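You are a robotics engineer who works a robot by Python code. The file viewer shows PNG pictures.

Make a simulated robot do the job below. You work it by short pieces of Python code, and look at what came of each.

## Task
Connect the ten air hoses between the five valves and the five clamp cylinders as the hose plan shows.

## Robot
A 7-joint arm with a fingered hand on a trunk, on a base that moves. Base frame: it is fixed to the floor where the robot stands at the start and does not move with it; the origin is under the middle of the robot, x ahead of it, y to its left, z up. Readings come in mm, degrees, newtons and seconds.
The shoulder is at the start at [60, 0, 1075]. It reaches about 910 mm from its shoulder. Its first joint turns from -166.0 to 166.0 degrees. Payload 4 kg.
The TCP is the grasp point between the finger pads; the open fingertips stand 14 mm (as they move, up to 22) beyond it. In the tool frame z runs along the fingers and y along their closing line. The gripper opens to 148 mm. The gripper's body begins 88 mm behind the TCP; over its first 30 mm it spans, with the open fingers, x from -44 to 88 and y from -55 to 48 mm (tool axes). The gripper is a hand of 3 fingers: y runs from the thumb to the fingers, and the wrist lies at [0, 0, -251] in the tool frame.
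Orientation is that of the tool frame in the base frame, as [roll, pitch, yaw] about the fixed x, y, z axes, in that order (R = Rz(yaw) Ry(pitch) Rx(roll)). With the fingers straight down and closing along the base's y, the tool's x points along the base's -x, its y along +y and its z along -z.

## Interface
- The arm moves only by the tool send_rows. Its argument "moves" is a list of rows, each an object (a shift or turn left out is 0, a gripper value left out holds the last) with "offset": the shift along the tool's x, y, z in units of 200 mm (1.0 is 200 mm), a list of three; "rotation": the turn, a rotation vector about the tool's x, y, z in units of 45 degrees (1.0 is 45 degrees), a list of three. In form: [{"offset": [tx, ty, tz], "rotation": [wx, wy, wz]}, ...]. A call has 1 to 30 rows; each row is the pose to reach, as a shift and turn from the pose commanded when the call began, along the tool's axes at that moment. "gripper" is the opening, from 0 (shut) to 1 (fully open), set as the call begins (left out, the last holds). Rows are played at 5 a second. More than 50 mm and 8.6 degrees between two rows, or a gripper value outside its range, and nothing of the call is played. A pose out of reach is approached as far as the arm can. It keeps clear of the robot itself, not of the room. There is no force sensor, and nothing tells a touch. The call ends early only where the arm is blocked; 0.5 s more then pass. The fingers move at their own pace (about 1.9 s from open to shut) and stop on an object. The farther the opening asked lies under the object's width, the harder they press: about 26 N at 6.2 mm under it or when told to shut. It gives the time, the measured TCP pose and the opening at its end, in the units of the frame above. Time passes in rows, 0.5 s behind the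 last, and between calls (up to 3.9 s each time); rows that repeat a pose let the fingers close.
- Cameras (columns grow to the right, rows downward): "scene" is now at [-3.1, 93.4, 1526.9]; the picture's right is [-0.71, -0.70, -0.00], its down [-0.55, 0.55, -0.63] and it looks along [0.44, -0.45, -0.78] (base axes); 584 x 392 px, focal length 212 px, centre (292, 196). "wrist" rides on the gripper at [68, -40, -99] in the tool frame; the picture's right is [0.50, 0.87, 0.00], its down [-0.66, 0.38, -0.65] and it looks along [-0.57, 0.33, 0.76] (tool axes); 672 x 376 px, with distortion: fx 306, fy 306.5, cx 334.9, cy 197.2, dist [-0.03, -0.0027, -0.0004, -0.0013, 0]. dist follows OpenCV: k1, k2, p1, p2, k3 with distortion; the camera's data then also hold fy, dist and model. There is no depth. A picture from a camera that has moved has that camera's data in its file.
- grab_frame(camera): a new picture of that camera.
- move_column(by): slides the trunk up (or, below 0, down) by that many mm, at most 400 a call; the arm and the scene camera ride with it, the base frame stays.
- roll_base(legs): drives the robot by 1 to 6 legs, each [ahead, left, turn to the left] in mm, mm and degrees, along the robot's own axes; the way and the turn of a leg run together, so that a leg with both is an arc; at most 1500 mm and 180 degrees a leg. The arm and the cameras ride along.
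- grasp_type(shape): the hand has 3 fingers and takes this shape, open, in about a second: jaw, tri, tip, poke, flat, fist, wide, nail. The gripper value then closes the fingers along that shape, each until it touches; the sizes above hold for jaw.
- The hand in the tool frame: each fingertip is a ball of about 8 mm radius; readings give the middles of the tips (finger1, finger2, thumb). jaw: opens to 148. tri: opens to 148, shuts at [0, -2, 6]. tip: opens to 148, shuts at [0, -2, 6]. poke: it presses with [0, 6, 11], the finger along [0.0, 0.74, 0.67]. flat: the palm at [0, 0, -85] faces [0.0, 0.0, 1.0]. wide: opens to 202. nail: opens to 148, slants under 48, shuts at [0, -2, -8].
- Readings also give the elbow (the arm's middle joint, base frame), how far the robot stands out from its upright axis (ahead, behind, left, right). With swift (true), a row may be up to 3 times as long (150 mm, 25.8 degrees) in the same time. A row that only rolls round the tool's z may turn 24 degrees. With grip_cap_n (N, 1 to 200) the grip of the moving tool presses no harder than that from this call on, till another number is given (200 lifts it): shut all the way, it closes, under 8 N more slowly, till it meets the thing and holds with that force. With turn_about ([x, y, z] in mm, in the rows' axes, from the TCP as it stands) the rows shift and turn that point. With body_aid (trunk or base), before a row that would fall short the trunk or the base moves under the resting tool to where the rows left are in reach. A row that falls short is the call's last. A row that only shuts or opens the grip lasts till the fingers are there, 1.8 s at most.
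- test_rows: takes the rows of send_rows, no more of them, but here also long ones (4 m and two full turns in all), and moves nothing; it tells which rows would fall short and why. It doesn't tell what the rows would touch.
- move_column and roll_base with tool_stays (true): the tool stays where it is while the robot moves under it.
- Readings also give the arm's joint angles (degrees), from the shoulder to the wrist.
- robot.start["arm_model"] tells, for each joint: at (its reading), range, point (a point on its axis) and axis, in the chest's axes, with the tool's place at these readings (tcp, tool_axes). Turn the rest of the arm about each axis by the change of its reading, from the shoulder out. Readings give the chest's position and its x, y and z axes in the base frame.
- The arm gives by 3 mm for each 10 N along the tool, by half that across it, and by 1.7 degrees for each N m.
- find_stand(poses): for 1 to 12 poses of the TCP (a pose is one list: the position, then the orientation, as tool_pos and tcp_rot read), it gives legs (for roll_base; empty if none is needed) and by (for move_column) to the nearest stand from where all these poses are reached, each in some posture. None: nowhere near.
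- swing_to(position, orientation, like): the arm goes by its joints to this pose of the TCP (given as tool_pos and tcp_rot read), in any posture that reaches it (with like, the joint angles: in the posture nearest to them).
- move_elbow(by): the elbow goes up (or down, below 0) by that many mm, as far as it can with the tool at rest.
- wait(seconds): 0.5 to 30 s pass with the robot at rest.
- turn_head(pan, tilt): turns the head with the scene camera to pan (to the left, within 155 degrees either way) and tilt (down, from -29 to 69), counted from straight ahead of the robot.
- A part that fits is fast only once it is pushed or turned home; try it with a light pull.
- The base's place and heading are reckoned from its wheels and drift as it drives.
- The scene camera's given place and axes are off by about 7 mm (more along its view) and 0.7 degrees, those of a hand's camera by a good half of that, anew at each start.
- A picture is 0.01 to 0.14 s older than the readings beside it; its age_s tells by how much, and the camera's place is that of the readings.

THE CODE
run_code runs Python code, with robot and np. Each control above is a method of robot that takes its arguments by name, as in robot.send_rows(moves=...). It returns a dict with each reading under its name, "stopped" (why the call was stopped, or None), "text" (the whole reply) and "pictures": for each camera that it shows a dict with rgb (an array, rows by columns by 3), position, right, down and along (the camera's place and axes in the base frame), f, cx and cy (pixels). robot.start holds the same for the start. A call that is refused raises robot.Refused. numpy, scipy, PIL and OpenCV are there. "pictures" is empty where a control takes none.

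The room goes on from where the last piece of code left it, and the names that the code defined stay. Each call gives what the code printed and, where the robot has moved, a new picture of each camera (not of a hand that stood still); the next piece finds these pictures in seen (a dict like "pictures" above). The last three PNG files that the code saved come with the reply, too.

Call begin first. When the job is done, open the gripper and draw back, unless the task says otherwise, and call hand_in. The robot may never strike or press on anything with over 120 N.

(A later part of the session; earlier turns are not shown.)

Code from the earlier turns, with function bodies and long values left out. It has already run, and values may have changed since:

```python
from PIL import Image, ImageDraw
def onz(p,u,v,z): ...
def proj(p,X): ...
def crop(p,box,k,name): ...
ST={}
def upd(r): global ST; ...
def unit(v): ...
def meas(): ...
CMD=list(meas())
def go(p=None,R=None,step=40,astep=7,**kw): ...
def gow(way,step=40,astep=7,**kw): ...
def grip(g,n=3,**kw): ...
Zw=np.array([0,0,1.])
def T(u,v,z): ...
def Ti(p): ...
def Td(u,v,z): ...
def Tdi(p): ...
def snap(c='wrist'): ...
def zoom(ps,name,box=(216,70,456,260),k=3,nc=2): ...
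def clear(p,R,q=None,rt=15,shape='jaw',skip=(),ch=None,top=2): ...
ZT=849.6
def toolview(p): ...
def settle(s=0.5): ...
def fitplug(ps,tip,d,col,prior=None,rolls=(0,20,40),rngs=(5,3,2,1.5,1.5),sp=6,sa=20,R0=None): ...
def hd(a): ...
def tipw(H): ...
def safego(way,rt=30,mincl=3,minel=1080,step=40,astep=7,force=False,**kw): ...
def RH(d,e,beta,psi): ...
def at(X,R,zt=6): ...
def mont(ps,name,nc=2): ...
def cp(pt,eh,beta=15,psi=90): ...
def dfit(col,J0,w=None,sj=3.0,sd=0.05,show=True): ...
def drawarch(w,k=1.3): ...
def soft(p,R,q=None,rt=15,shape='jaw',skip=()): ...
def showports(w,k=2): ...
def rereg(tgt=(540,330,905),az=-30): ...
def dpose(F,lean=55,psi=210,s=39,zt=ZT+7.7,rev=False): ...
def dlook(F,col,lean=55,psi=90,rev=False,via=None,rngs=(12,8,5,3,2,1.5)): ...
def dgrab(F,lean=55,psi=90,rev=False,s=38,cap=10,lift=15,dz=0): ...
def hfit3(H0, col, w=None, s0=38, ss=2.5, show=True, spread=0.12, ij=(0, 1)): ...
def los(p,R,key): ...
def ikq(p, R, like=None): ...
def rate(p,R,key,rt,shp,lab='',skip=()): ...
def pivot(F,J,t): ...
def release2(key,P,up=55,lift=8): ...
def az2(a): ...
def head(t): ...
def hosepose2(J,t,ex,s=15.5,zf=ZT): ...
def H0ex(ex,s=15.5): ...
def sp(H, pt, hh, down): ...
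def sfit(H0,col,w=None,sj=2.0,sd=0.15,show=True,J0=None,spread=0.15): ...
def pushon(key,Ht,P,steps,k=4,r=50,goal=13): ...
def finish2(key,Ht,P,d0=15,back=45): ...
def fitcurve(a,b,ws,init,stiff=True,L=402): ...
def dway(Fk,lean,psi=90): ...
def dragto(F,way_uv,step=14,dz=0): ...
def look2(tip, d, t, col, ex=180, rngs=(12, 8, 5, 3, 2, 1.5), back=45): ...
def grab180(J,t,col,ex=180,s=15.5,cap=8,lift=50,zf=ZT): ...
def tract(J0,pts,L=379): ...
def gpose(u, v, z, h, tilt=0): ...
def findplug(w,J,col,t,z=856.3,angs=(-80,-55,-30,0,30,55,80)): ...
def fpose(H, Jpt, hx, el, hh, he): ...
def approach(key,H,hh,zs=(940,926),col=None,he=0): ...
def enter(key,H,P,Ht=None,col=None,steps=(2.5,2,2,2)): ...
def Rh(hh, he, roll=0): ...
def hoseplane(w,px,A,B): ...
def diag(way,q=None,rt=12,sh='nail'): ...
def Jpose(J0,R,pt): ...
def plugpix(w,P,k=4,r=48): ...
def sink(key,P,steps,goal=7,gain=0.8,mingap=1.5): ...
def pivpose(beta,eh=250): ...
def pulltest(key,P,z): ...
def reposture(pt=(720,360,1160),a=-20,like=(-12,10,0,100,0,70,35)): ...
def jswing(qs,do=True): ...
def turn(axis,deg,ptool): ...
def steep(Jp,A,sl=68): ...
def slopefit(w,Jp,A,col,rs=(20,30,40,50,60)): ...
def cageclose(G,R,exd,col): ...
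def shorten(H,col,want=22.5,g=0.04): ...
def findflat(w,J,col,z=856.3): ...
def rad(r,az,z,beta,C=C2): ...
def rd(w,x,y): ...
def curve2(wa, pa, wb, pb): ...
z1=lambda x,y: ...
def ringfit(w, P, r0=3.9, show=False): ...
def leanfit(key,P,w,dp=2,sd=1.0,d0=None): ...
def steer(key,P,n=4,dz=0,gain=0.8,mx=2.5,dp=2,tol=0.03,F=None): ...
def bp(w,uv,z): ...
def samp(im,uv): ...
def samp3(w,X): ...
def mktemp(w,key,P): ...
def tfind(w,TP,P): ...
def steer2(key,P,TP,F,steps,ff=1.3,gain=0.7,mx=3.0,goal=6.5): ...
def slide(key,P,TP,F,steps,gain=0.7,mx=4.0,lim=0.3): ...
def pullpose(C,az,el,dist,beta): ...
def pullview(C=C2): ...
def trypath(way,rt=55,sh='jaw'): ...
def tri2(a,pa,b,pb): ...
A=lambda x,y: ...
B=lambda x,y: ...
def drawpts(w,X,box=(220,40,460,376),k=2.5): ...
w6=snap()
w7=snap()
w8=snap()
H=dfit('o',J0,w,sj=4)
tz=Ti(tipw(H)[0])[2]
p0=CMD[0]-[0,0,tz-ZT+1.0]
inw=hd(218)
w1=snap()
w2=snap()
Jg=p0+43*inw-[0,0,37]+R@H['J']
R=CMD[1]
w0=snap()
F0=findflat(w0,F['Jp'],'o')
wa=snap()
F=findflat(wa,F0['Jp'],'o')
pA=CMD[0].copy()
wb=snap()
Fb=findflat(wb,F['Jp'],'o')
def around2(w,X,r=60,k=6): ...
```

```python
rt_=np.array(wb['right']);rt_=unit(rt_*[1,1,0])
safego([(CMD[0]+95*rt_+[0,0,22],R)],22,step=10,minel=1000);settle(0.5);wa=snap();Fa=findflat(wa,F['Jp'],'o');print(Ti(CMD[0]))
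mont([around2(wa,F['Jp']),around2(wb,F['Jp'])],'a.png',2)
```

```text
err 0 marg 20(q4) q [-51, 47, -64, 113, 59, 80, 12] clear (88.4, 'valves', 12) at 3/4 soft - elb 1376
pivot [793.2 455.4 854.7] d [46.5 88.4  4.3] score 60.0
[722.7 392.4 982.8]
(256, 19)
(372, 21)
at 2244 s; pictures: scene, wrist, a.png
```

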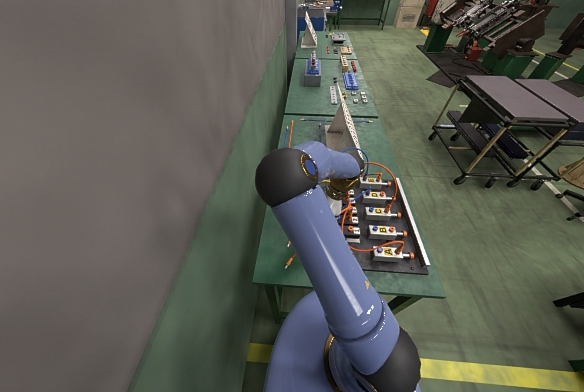

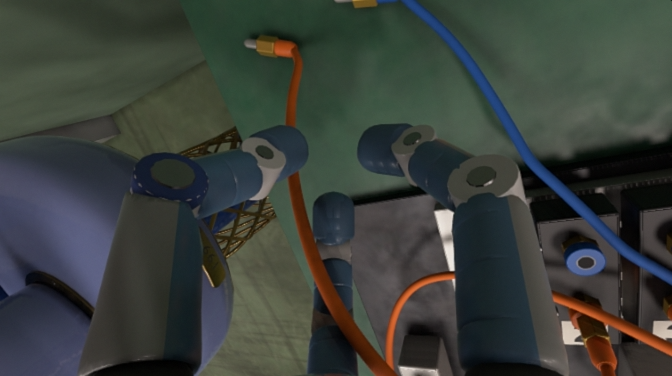

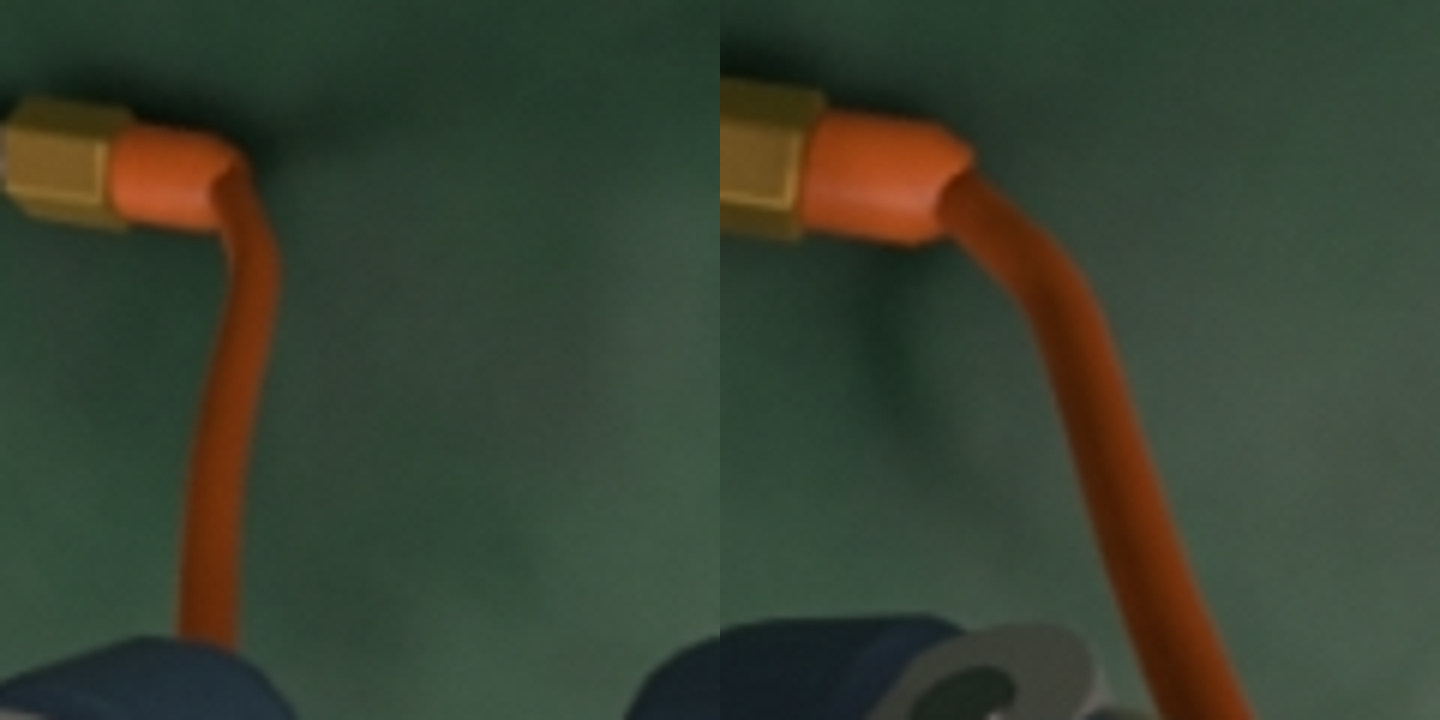

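```python
def cpx(b,k,pts,x0=0): return [(b[0]+(x-x0+.5)/k-.5,b[1]+(y+.5)/k-.5) for x,y in pts]
pa=cpx((256,19),6,((236,205),(246,235),(254,265),(252,305),(243,350),(228,420),(214,520),(208,630)))
pb=cpx((372,21),6,((935,180),(970,205),(1005,238),(1040,272),(1068,315),(1088,375),(1125,490),(1170,620),(1205,715)),720)
F2=fitplug([wa,wb],F['tip'],F['d'],'o',rngs=(4,3,2,1.5),sp=10,sa=20);J2=F2['tip']-43.5*F2['d'];print(Ti(J2),F2['score'])
Jp=(F['Jp']+Fb['Jp'])/2;Jp[2]=T(0,0,856)[2]
Q=curve2(wa,pa,wb,pb)+(Jp-J2);print(Ti(Q).round(1))
for q_ in Q: t_=unit(Jp-q_);print(round(np.linalg.norm(Jp-q_),1),round(head(t_)),round(np.degrees(np.arcsin(t_[2]))))
```

```text
[793.7 456.6 853.5] 128.3
[[789.7 451.8 861.6]
 [784.9 447.6 869.9]
 [780.6 444.7 876.3]
 [775.7 442.7 884.1]
 [770.9 441.2 892.8]
 [763.9 439.  905.5]
 [754.7 436.1 920.8]
 [744.9 436.9 928.4]]
8.0 47 -45
18.4 44 -49
26.6 41 -50
35.8 37 -52
45.7 33 -54
60.2 30 -55
78.1 27 -56
89.3 21 -54
at 2244 s; pictures: none, as the robot has not moved
```

```python
tf=unit(Jp-Q[2]);G=Jp-19*unit(Jp-Q[1]);R=RH(tf,-Zw,12,90);ex=unit(tf*[1,1,0]);print(clear(*at(G,R),None,21,'jaw',top=2),soft(*at(G,R),None,21,'jaw'))
grip(0.145,n=2)
safego([at(G+[0,0,115]+20*ex,R),at(G+[0,0,45]+25*ex,R)],22,step=12,astep=5,minel=1000);settle(0.5);w1=snap()
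safego([at(G+[0,0,16]+10*ex,R),at(G,R)],22,step=5,minel=1000,mincl=2);settle(0.5);w5=snap()
Fn=findflat(w5,Jp,'o');print('shift',Tdi(Fn['Jp']-Jp),'J in tool',(Fn['Jp']-meas()[0])@meas()[1],ST['fingertips'])
mont([drawpts(w1,[Jp,*Q]),drawpts(w5,[Jp,*Q])],'a.png',2)
```

```text
[(7.4, 'table', 0), (37.4, 'apron', 0)] [(25, 'Dbtail', 5), (101, 'Ao3o', 36), (183, 'Eb4b', 39)]
err 0 marg 24(q4) q [-60, 49, -55, 123, 68, 72, 8] clear (52.2, 'table', 0) at 7/8 soft - elb 1363
err 0 marg 25(q4) q [-53, 56, -51, 119, 72, 71, 2] clear (7.2, 'table', 0) at 2/3 soft (24, 'Dbtail', 5) elb 1325
pivot [800.4 469.  855.3] d [-70.8  70.6   0.9] score 10.8
shift [ 6.8 13.1 -0.7] J in tool [ -3.7 -18.2  29.4] [[15.7, 8.9, 6.3], [-16.5, 9.2, 6.6], [0.1, -19.7, 6.1]]
at 2252 s; pictures: scene, wrist, a.png
```

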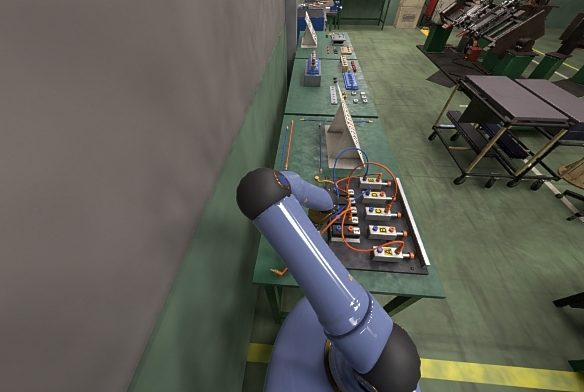

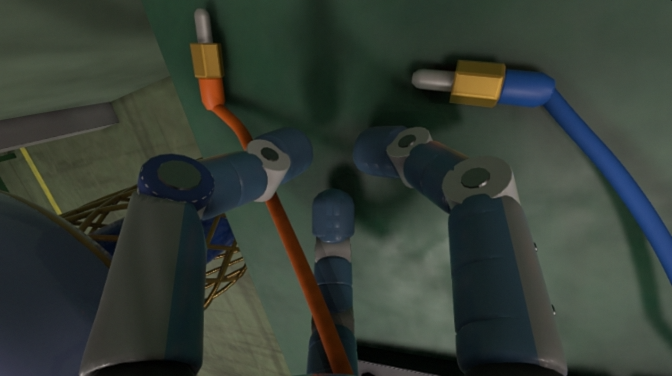

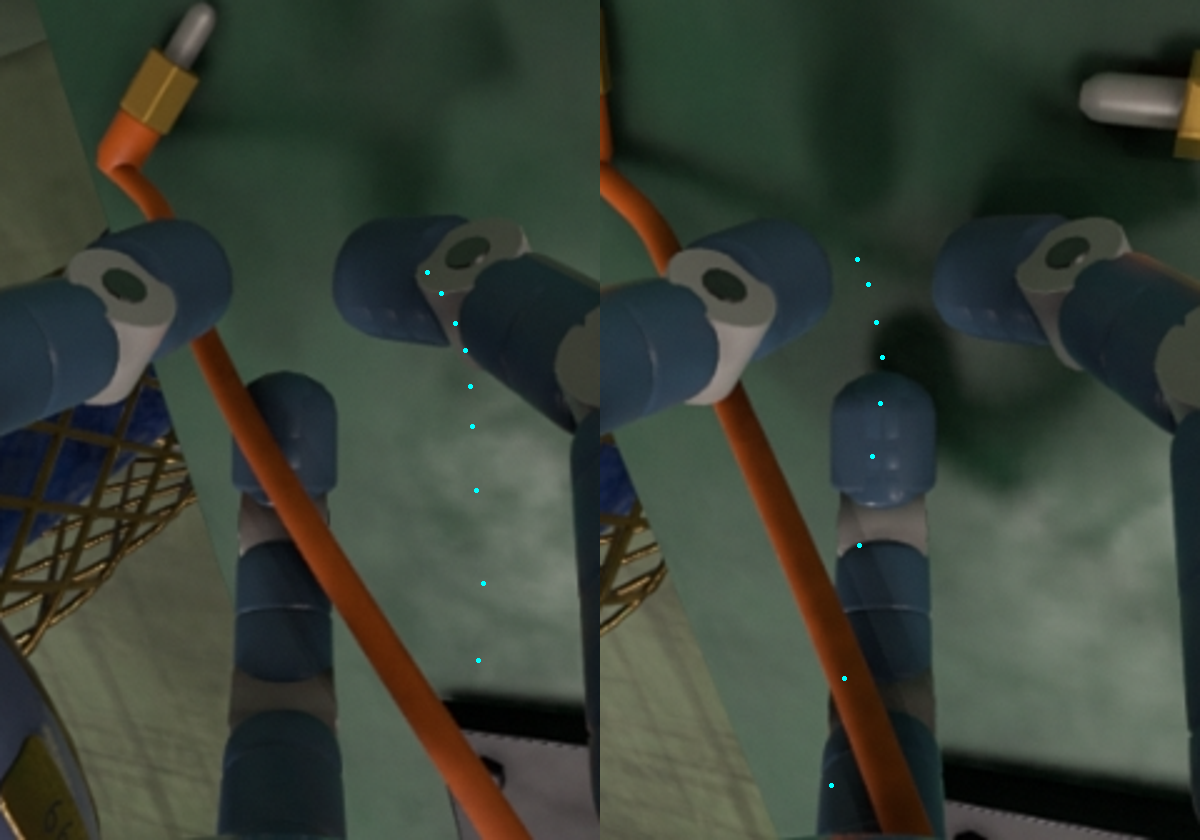

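```python
w=snap();Jg=onz(w,212,104,T(0,0,856)[2]);F=findflat(w,Jg,'o');Jp=F['Jp'].copy();print('J in tool',(Jp-meas()[0])@meas()[1],Ti(F['tip']))
s=snap('scene');crop(s,(240,190,380,300),6,'b.png');crop(w,(150,0,400,376),2.6,'a.png')
```

```text
pivot [824.2 513.8 856.2] d [ 95.2 -30.6   1.2] score 101.2
J in tool [-21.6 -60.5  50.9] [865.6 500.4 856.7]
at 2252 s; pictures: b.png, a.png
```

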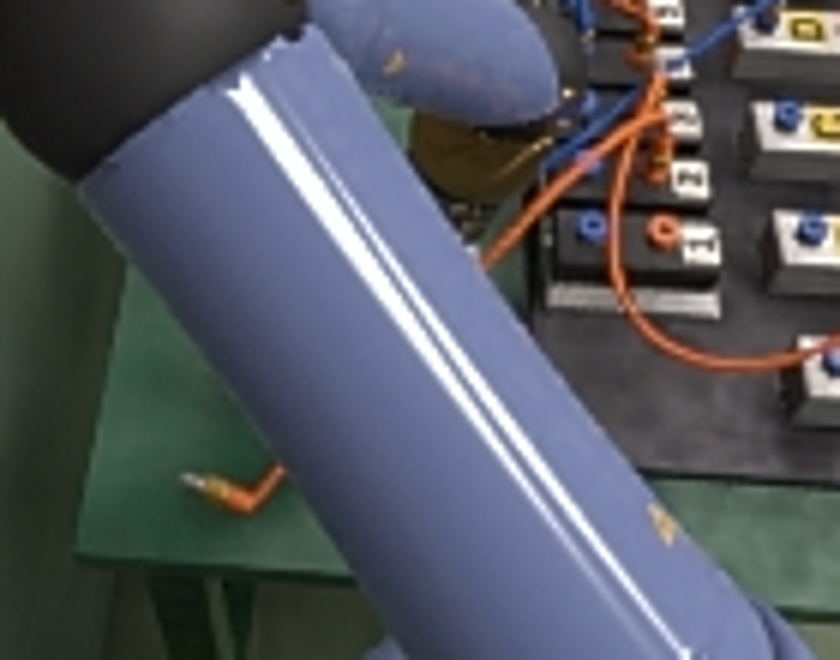

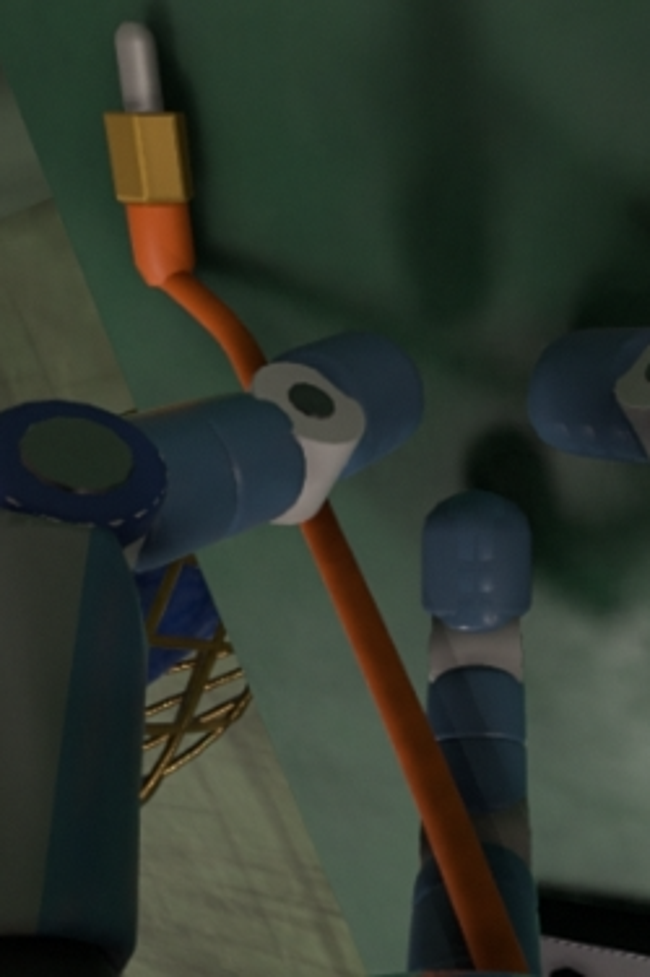

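```python
def onplane(w,pts,X0,n):
    c=np.array(w['position']);return np.array([c+rd(w,*p)*((X0-c)@n)/(rd(w,*p)@n) for p in pts])
pa=cpx((150,0),2.6,((178,285),(200,300),(222,322),(240,352),(253,382),(318,515),(350,590),(385,675),(430,780),(495,950)))
A2=T(577,295,945);n=unit(np.cross(Zw,Jp-A2));Q=onplane(w,pa,Jp,n);print(Ti(Q).round(1));print(((Q-meas()[0])@meas()[1]).round())
for q_ in Q: t_=unit(Jp-q_);print(round(np.linalg.norm(Jp-q_),1),round(head(t_)),round(np.degrees(np.arcsin(t_[2]))))
wa=w
```

```text
[[820.7 510.7 857.3]
 [816.9 507.3 856.4]
 [811.7 502.7 857.3]
 [805.6 497.3 861.1]
 [800.1 492.4 865.6]
 [778.3 473.1 882. ]
 [768.3 464.3 890.5]
 [758.3 455.5 899.2]
 [747.5 445.9 908.5]
 [733.4 433.4 921.8]]
[[-22. -57.  48.]
 [-22. -52.  46.]
 [-22. -46.  42.]
 [-22. -41.  35.]
 [-22. -36.  27.]
 [-21. -18.  -1.]
 [-21. -11. -14.]
 [-21.  -3. -28.]
 [-21.   6. -43.]
 [-21.  16. -64.]]
4.7 42 -14
9.8 42 -1
16.7 42 -4
25.3 42 -11
33.6 42 -16
66.5 42 -23
82.2 42 -25
97.9 42 -26
115.0 42 -27
137.9 42 -28
at 2252 s; pictures: none, as the robot has not moved
```

```python
R=CMD[1];p0=CMD[0].copy()
gow([(p0+R@[0,-11,0],R),(p0+R@[-21,-22.5,0],R)],step=4);settle(0.5);w1=snap();print(Ti(CMD[0]+R@[0,0,6]))
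Fn=findflat(w1,Jp,'o');crop(w1,(150,0,480,376),2.6,'a.png');print(proj(w1,(CMD[0]+R@[0,0,6])[None]))
```

```text
[785.7 476.2 881. ]
pivot [824.4 515.7 854.6] d [ 95.6 -29.3  -0.4] score 95.7
[[330.6 168.4]]
at 2255 s; pictures: scene, wrist, a.png
```

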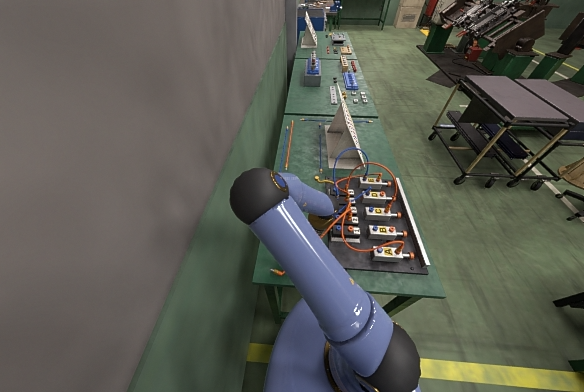

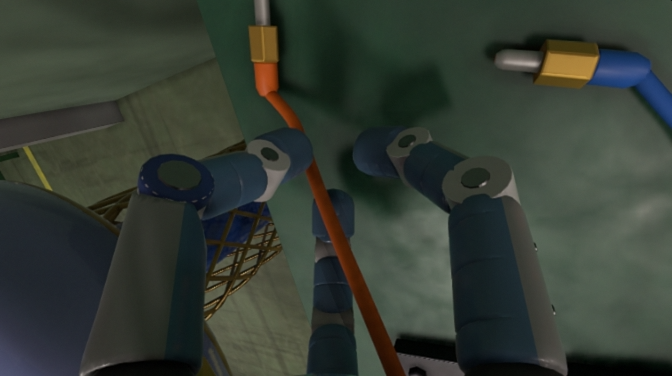

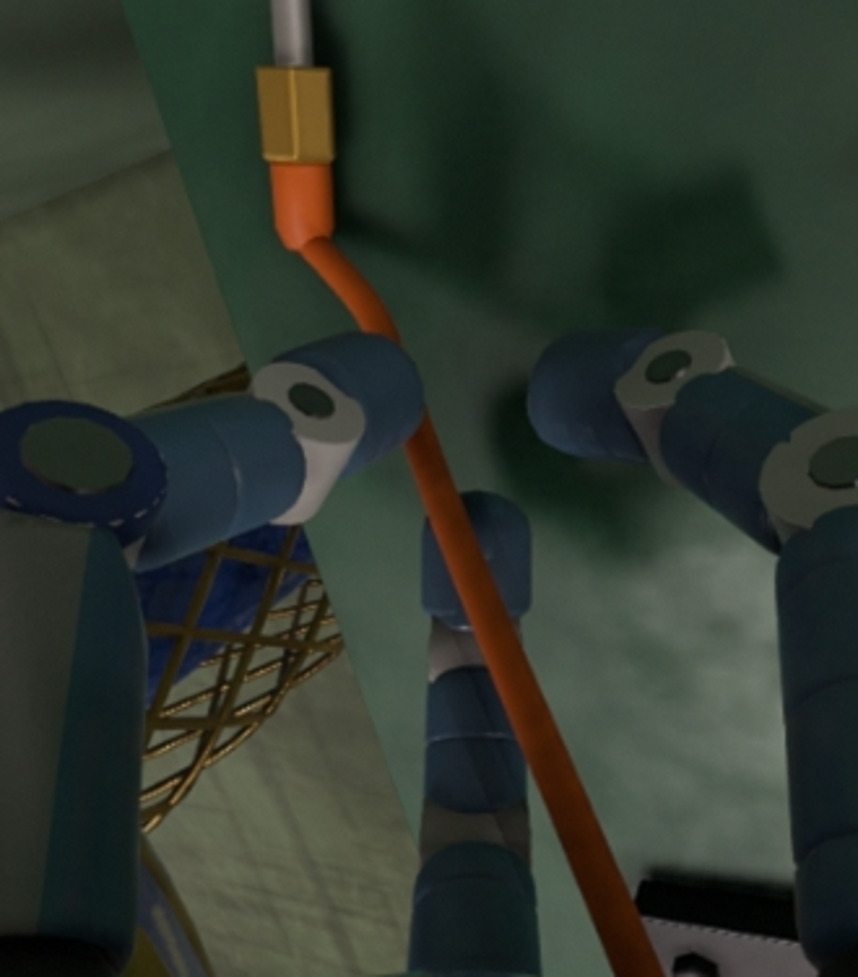

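```python
wb=w1;pb=cpx((150,0),2.6,((300,235),(320,255),(345,282),(368,310),(385,340),(420,440),(445,510),(475,590),(510,680),(560,790),(600,880),(640,972)))
F2=fitplug([wa,wb],F['tip'],F['d'],'o',rngs=(4,3,2,1.5),sp=10,sa=20);J2=F2['tip']-43.5*F2['d'];print(Ti(J2),F2['score'])
Q=curve2(wa,pa,wb,pb);print(np.c_[Ti(Q).round(1),((Q-meas()[0])@meas()[1]).round()])
for q_ in Q: t_=unit(J2-q_);print(round(np.linalg.norm(J2-q_),1),round(head(t_)),round(np.degrees(np.arcsin(t_[2]))))
```

```text
[824.4 516.1 853.9] 172.8
[[821.  516.7 851.5  -4.  -35.   55. ]
 [816.9 519.1 844.3  -8.  -30.   61. ]
 [811.2 517.3 842.  -11.  -24.   60. ]
 [804.3 511.2 846.2 -11.  -18.   52. ]
 [797.7 508.  848.8 -13.  -13.   47. ]
 [760.8 514.  836.  -42.   14.   47. ]
 [739.2 512.5 835.3 -55.   30.   40. ]
 [715.1 508.3 837.7 -67.   47.   28. ]
 [688.5 498.4 845.7 -78.   67.    8. ]
 [657.4 478.  867.  -83.   89.  -28. ]]
4.3 -9 35
12.6 -22 50
17.9 -5 42
22.1 14 20
28.4 17 10
66.1 2 16
87.3 2 12
110.8 4 8
137.4 7 3
171.8 13 -4
at 2255 s; pictures: none, as the robot has not moved
```

```python
go(CMD[0]+R@[-3,-5,0],step=3);settle(0.3);w5=snap();print(grip(0,n=6,grip_cap_n=12));w6=snap();ex=hd(42)
go(CMD[0]+[0,0,30]-8*ex,step=5);w7=snap();go(CMD[0]+[0,0,55]-25*ex,step=7);settle(1.5);w8=snap();print(ST['finger_gap'],ST['fingertips'],Ti(CMD[0]))
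zoom([w5,w6,w7,w8],'a.png',(240,20,440,280),2.2,4)
```

```text
Traceback (most recent call last):
  File "code352", line 1, in <module>
    go(CMD[0]+R@[-3,-5,0],step=3);settle(0.3);w5=snap();print(grip(0,n=6,grip_cap_n=12));w6=snap();ex=hd(42)
                                  ~~~~~~^^^^^
  File "code41", line 9, in settle
    def settle(s=0.5): upd(robot.wait(seconds=s))
                           ~~~~~~~~~~^^^^^^^^^^^
Refused: 0.3 is not a number from 0.5 to 30
at 2256 s; pictures: scene, wrist
```

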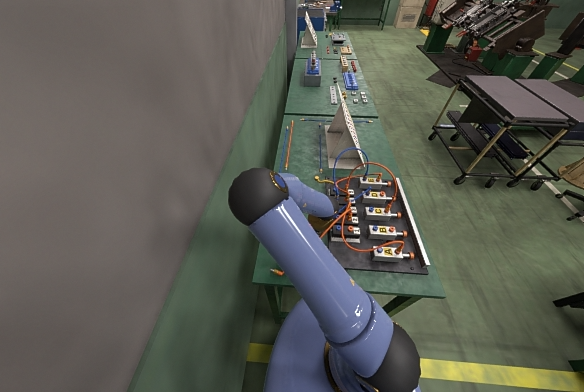

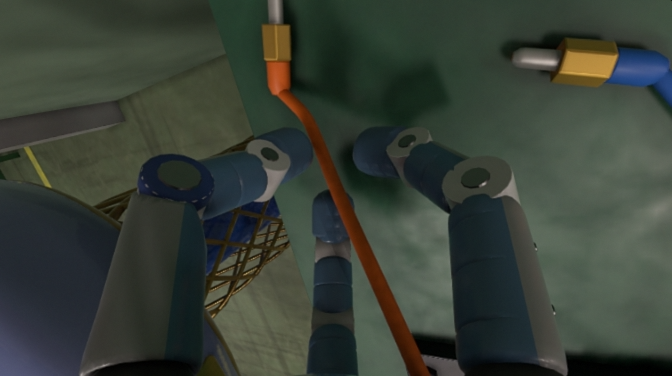

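```python
w5=snap();print(grip(0,n=6,grip_cap_n=12));w6=snap();ex=hd(42)
go(CMD[0]+[0,0,30]-8*ex,step=5);w7=snap();go(CMD[0]+[0,0,55]-25*ex,step=7);settle(1.5);w8=snap();print(ST['finger_gap'],ST['fingertips'],Ti(CMD[0]))
zoom([w5,w6,w7,w8],'a.png',(240,20,440,280),2.2,4)
```

```text
(0.1, [[8.6, 6.7, 7.4], [-8.5, 4.6, 7.9], [0.1, -8.4, 7.8]])
0.1 [[9.2, 4.7, 8.0], [-8.4, 4.1, 8.6], [0.1, -8.4, 7.8]] [760.4 457.4 973.7]
at 2263 s; pictures: scene, wrist, a.png
```

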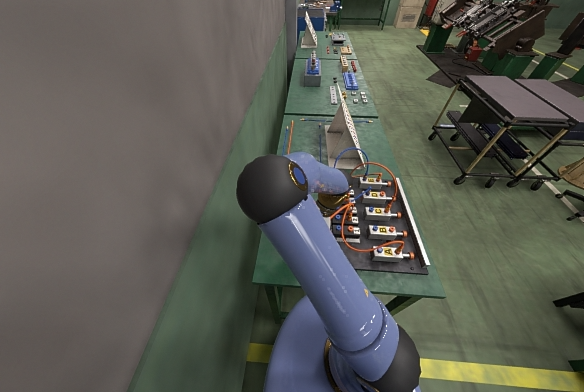

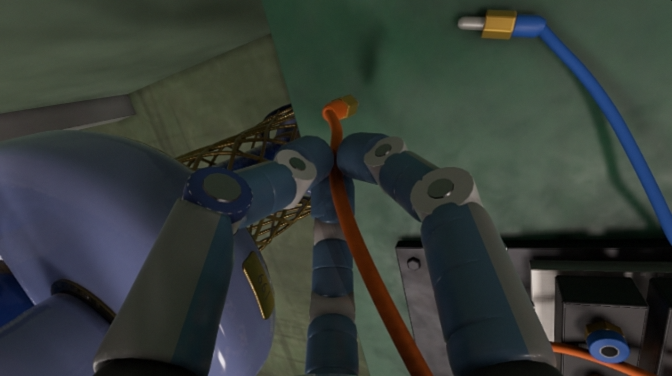

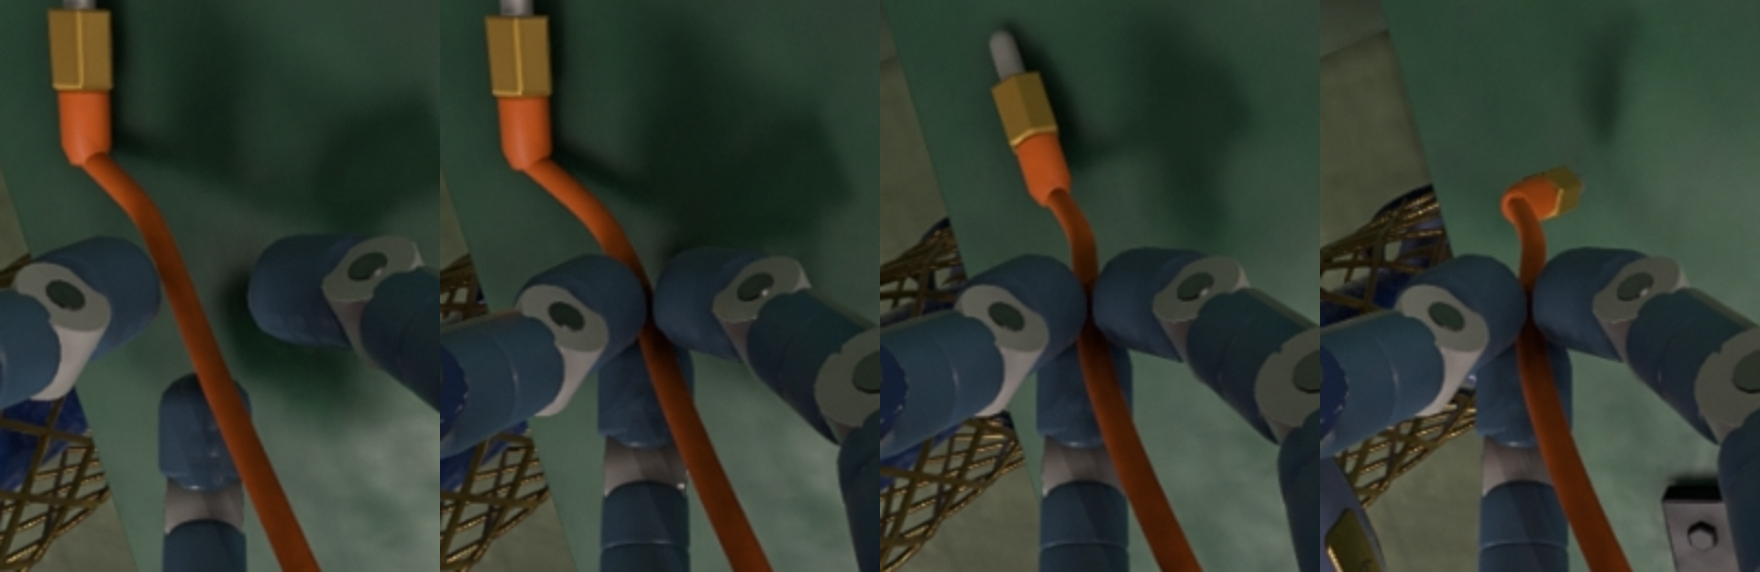

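```python
def guessJ(w,px_,s_):
    tv=toolview(w);r_=rd(tv,*px_);c_=np.array(tv['position']);Xs=c_+np.arange(100,250,0.5)[:,None]*r_;return Xs[np.argmin(np.abs(np.linalg.norm(Xs-[0,0,7],axis=1)-s_)+(Xs[:,2]<7)*99)]
H=dfit('o',guessJ(w8,(330,113),55),w8,sj=5);t_=Ti(tipw(H)[0]);print(t_)
tg=np.array([577+295*np.cos(np.radians(39)),295+295*np.sin(np.radians(39))]);R=CMD[1]
go(CMD[0]+Td(tg[0]-t_[0],tg[1]-t_[1],0),step=4);settle(1.5);p0=CMD[0]-[0,0,t_[2]-ZT+1.0];inw=hd(219)
go(p0,R,step=4)
gow([(p0+43.5*np.sin(a)*inw-[0,0,43.5*(1-np.cos(a))],R) for a in np.radians([12,25,40,55,70,80,88])],step=4);settle(0.5);w2=snap()
Jg=CMD[0]+R@H['J'];F=findflat(w2,np.array([Jg[0],Jg[1],T(0,0,856)[2]]),'o');print(Ti(CMD[0]))
print(grip(0.16,n=4));settle(3);w3=snap();F=findflat(w3,F['Jp'],'o');print('J in tool',(F['Jp']-meas()[0])@meas()[1])
zoom([w2,w3],'a.png',(200,0,440,300),3,2)
```

```text
dangle tip [ -1.7  19.  105. ] J [-2.1 -2.7 64.5] off [-0.1 -0.5] score 37.4 48 sd [0.7 0.5 2. ]
[780.7 481.6 870.2]
pivot [777.2 458.9 855.5] d [80.  59.8  4.3] score 82.6
[752.1 429.1 910.1]
(26.0, [[18.0, 10.1, 5.2], [-17.4, 9.6, 5.9], [0.4, -20.0, 5.6]])
pivot [776.8 456.7 855.2] d [79.8 59.9  6.3] score 82.7
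J in tool [-2.  -7.1 64.5]
at 2278 s; pictures: scene, wrist, a.png
```

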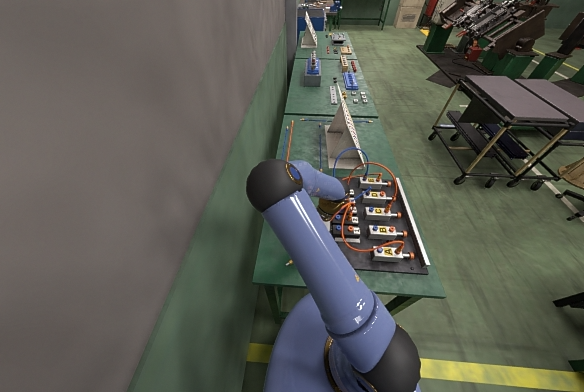

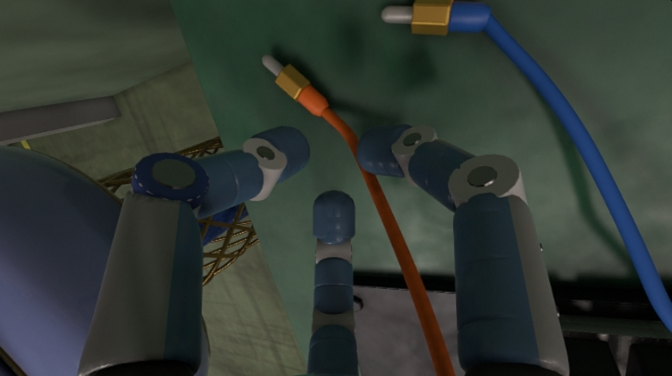

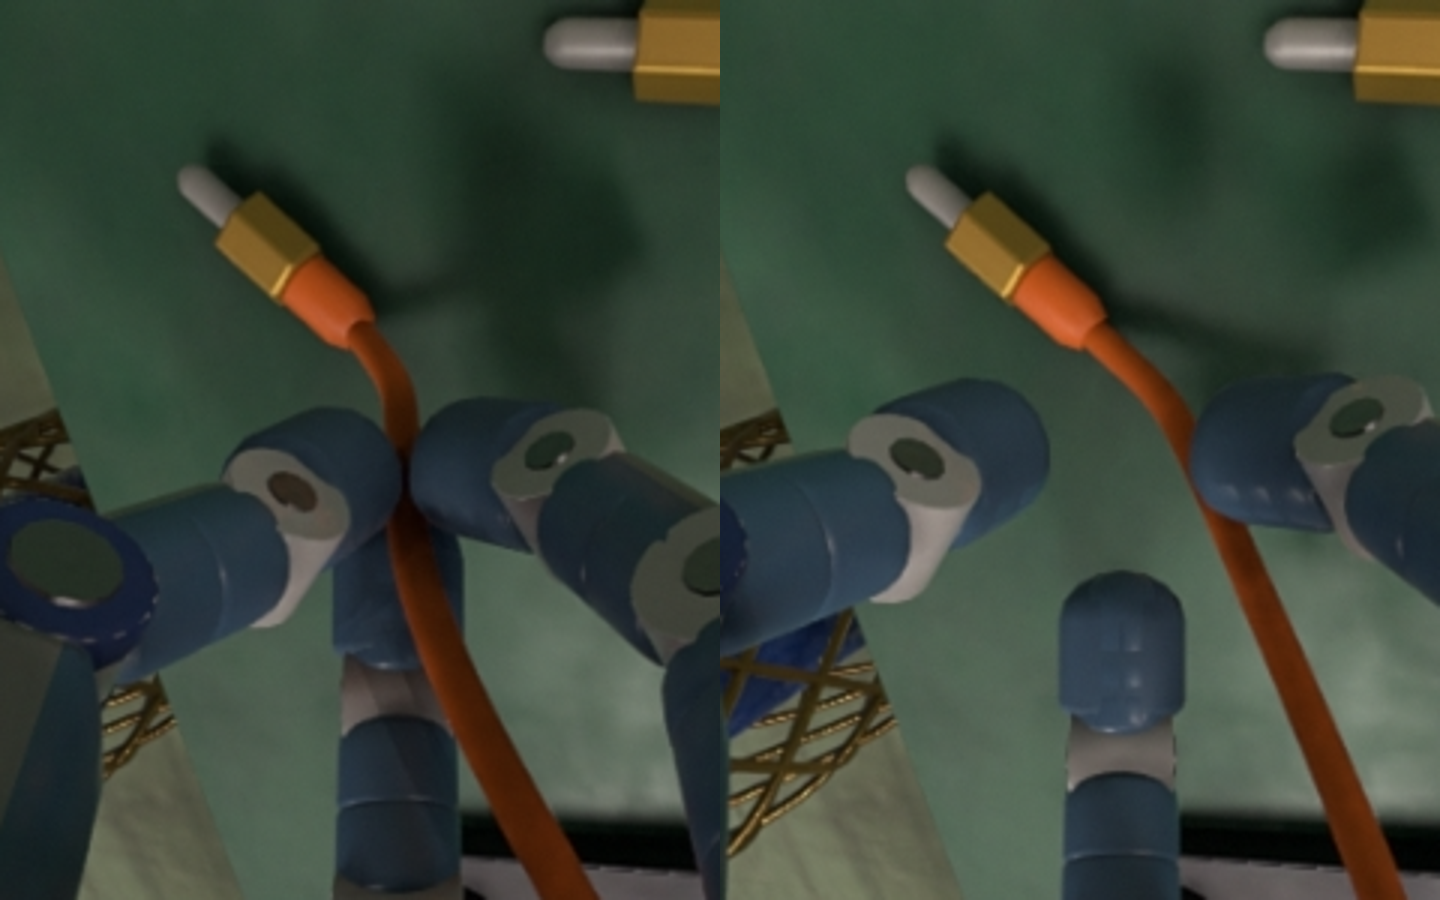

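```python
wa=w3;p0=CMD[0].copy();R=CMD[1]
go(p0+R@[-14,-22,-20],step=5);settle(0.5);wb=snap();Fb=findflat(wb,F['Jp'],'o')
mont([around2(wa,F['Jp'],45,8),around2(wb,F['Jp'],45,8)],'a.png',2)
```

```text
pivot [770.8 451.8 856.3] d [80.1 59.9  0.2] score 79.1
(293, 85)
(335, 70)
at 2280 s; pictures: scene, wrist, a.png
```

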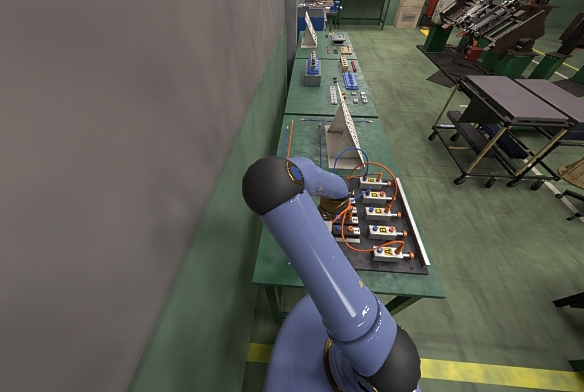

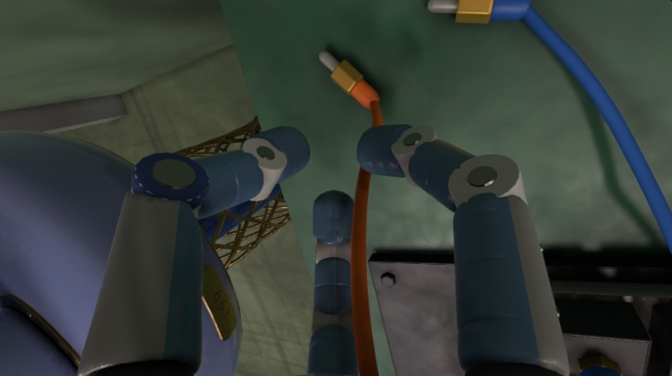

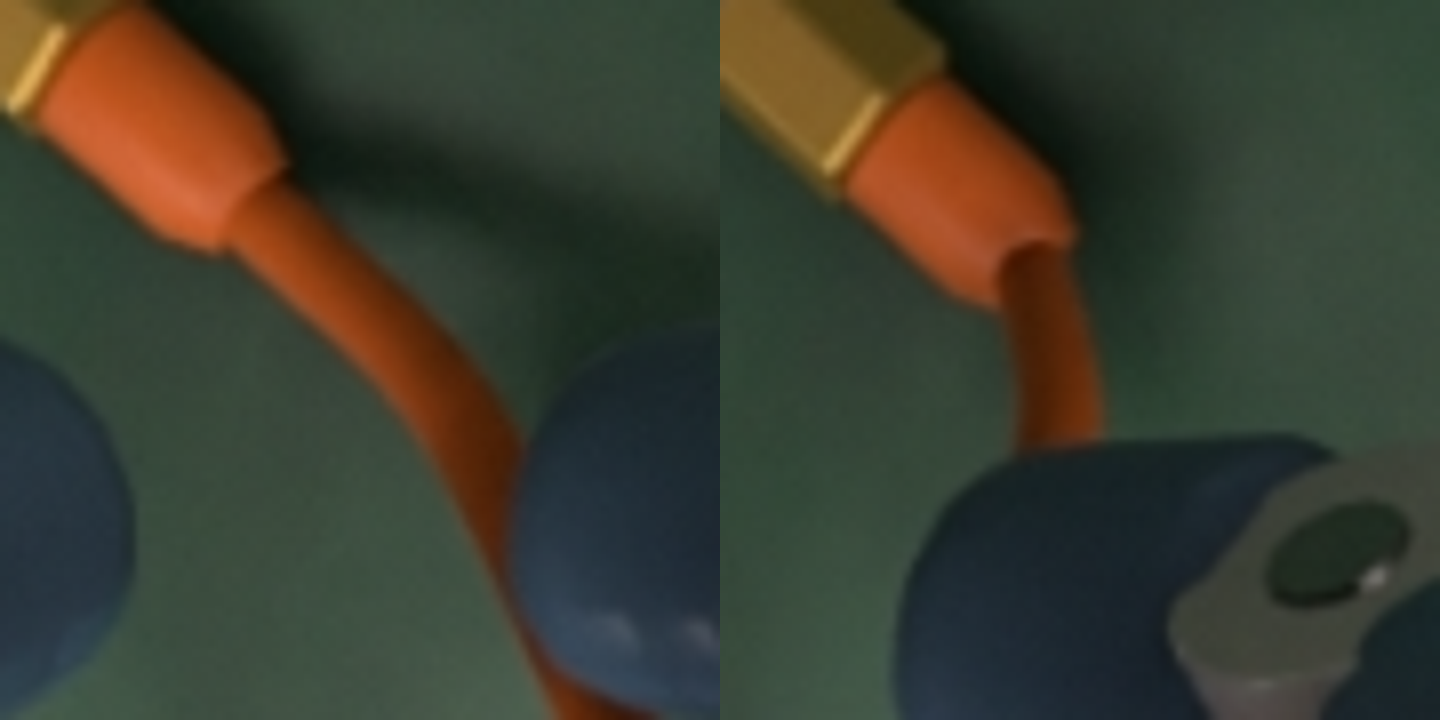

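```python
F=Fb;Jp=F['Jp'].copy();w=wb
pa=cpx((335,70),8,((1035,270),(1050,330),(1060,400)),720)+[(366,175),(361,205),(358,240),(360,290),(364,335),(368,372)]
n=unit(np.cross(Zw,Jp-A2));Q=onplane(w,pa,Jp,n);print(np.c_[Ti(Q).round(1),((Q-meas()[0])@meas()[1]).round()])
for q_ in Q: t_=unit(Jp-q_);print(round(np.linalg.norm(Jp-q_),1),round(head(t_)),round(np.degrees(np.arcsin(t_[2]))))
crop(w,(300,60,430,376),3,'a.png')
m=w['rgb'].astype(float);o=np.clip((m[...,0]-m[...,1])/np.maximum(m[...,0],20),0,1)
for y in (110,120,180,205,240,290,335,372):
    r_=o[y,335:395];pk=np.percentile(r_,92);print(y,round((r_/pk).clip(0,1)[r_>0.25*pk].sum(),1),end='; ')
```

```text
[[ 769.1  450.4  857.2   13.    22.    77. ]
 [ 765.3  447.3  865.5   13.    23.    68. ]
 [ 761.5  444.2  875.6   12.    22.    56. ]
 [ 748.2  433.5  933.8   11.    10.    -3. ]
 [ 743.5  429.7  953.    11.     7.   -23. ]
 [ 738.8  425.9  969.    11.     4.   -40. ]
 [ 732.6  420.9  984.5   10.     4.   -57. ]
 [ 727.9  417.   994.8   10.     5.   -69. ]
 [ 724.5  414.3 1001.8   10.     5.   -77. ]]
2.3 39 -23
11.7 39 -53
22.7 39 -58
82.8 39 -69
102.9 39 -70
120.0 39 -70
137.3 39 -69
149.2 39 -68
157.2 39 -68
110 9.8; 120 9.7; 180 11.4; 205 13.2; 240 14.7; 290 16.2; 335 16.9; 372 17.6;
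at 2280 s; pictures: a.png
```

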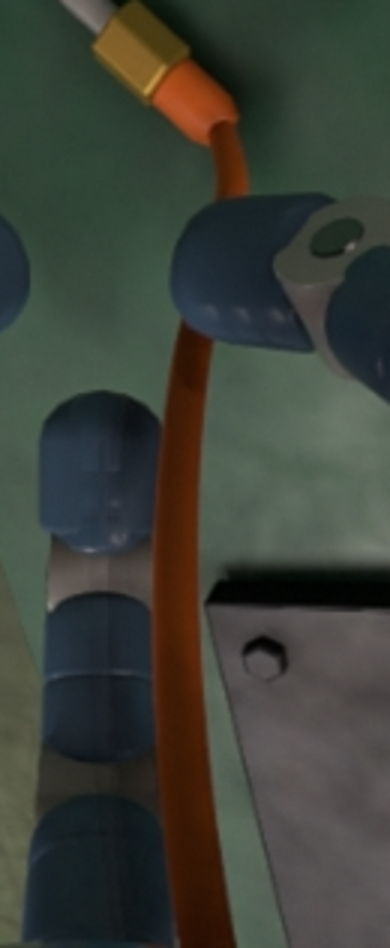

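```python
p0,R0=meas();Qh=np.array([[13,22,79],[11,22,56],[-1,21,33],[-7.6,17.5,4.4],[-10,16,-15],[-14,18,-35],[-25,27,-58]],float)@R0.T+p0;print(Ti(Qh).round())
G=Qh[2];R=cp((0,0,0),212,-3,90)[1]
c1=p0+R0@[-8,14,6]
way=[at(c1,R0),at(c1+hd(39)*3,R),at(G,R)];diag(way,rt=22,sh='jaw')
safego(way[:2],22,step=4,astep=3,minel=1000);settle(0.5);w1=snap();safego(way[2:],22,step=4,astep=3,minel=1000);settle(0.5);w2=snap()
F=findflat(w2,Jp,'o');print('J in tool',(F['Jp']-meas()[0])@meas()[1])
zoom([w1,w2],'a.png',(220,30,460,376),2.5,2)
```

```text
[[770. 451. 856.]
 [761. 445. 876.]
 [745. 448. 897.]
 [733. 446. 924.]
 [726. 442. 942.]
 [715. 438. 959.]
 [694. 434. 975.]]
[734. 447. 929.] wr [ 646.  369. 1151.] [-52, 50, -58, 122, 63, 75, 1] err 0 (60.9, 'table', 0) [(81, 'Dbtail', 7), (90, 'Ao3o', 19)]
[738. 450. 930.] wr [ 727.  443. 1181.] [-79, 48, -71, 133, 67, 53, 19] err 0 (50.5, 'wall', 47) [(86, 'Dbtail', 0), (121, 'Ao3o', 18)]
[745. 448. 903.] wr [ 734.  441. 1154.] [-76, 51, -66, 133, 72, 52, 17] err 0 (38.4, 'table', 0) [(64, 'Dbtail', 0), (115, 'Ao3o', 19)]
err 0 marg 14(q4) q [-79, 48, -71, 133, 67, 54, 19] clear (50.2, 'wall', 47) at 6/7 soft - elb 1360
err 0 marg 14(q4) q [-77, 52, -67, 133, 72, 52, 16] clear (38.4, 'table', 0) at 1/2 soft - elb 1356
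pivot [770.9 450.6 854.8] d [80.9 57.7 11.3] score 93.9
J in tool [ 14.5 -22.3  47.9]
at 2287 s; pictures: scene, wrist, a.png
```

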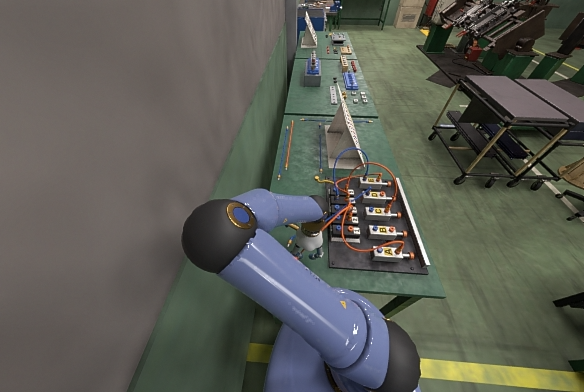

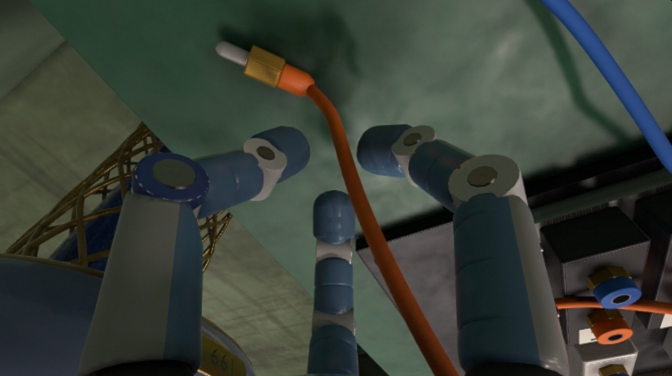

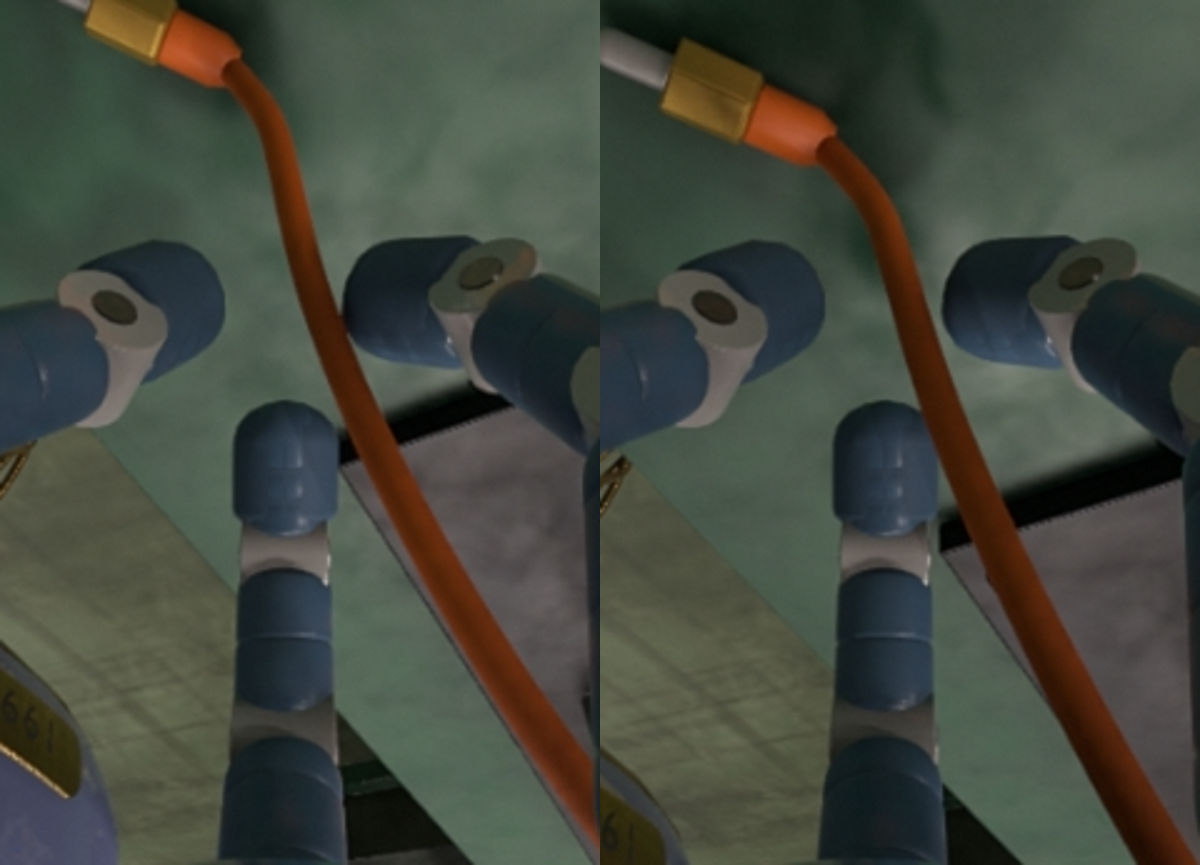

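```python
upd(robot.move_elbow(by=90));print(ST['joint angles'],Ti(np.array(ST['elbow'])),Tdi(meas()[0]-CMD[0]))
R=CMD[1];go(CMD[0]+R@[4,4,0],step=3);print(grip(0,n=6,grip_cap_n=10));w1=snap()
go(CMD[0]+[0,0,7]+8*hd(212),step=3);w2=snap();go(CMD[0]+20*hd(212),step=3);settle(0.5);w3=snap()
F=findflat(w3,CMD[0]+R@[6,-8,58],'o');print('J in tool',(F['Jp']-meas()[0])@meas()[1],np.linalg.norm((F['Jp']-A2)[:2]))
zoom([w1,w2,w3],'a.png',(220,30,460,376),2.2,3)
```

```text
[-35.8, 27.4, -17.1, 133.3, 27.7, 23.3, 52.4] [ 719.7  592.7 1439.4] [-3.   2.4 -1.3]
(0.1, [[6.5, 3.6, 7.8], [-5.2, 3.8, 9.1], [-0.3, -6.1, 7.1]])
pivot [713.9 425.  855.6] d [-6.4 99.8  0.2] score 10.3
J in tool [ 1.5 10.5 50.4] 188.8515690188146
at 2295 s; pictures: scene, wrist, a.png
```

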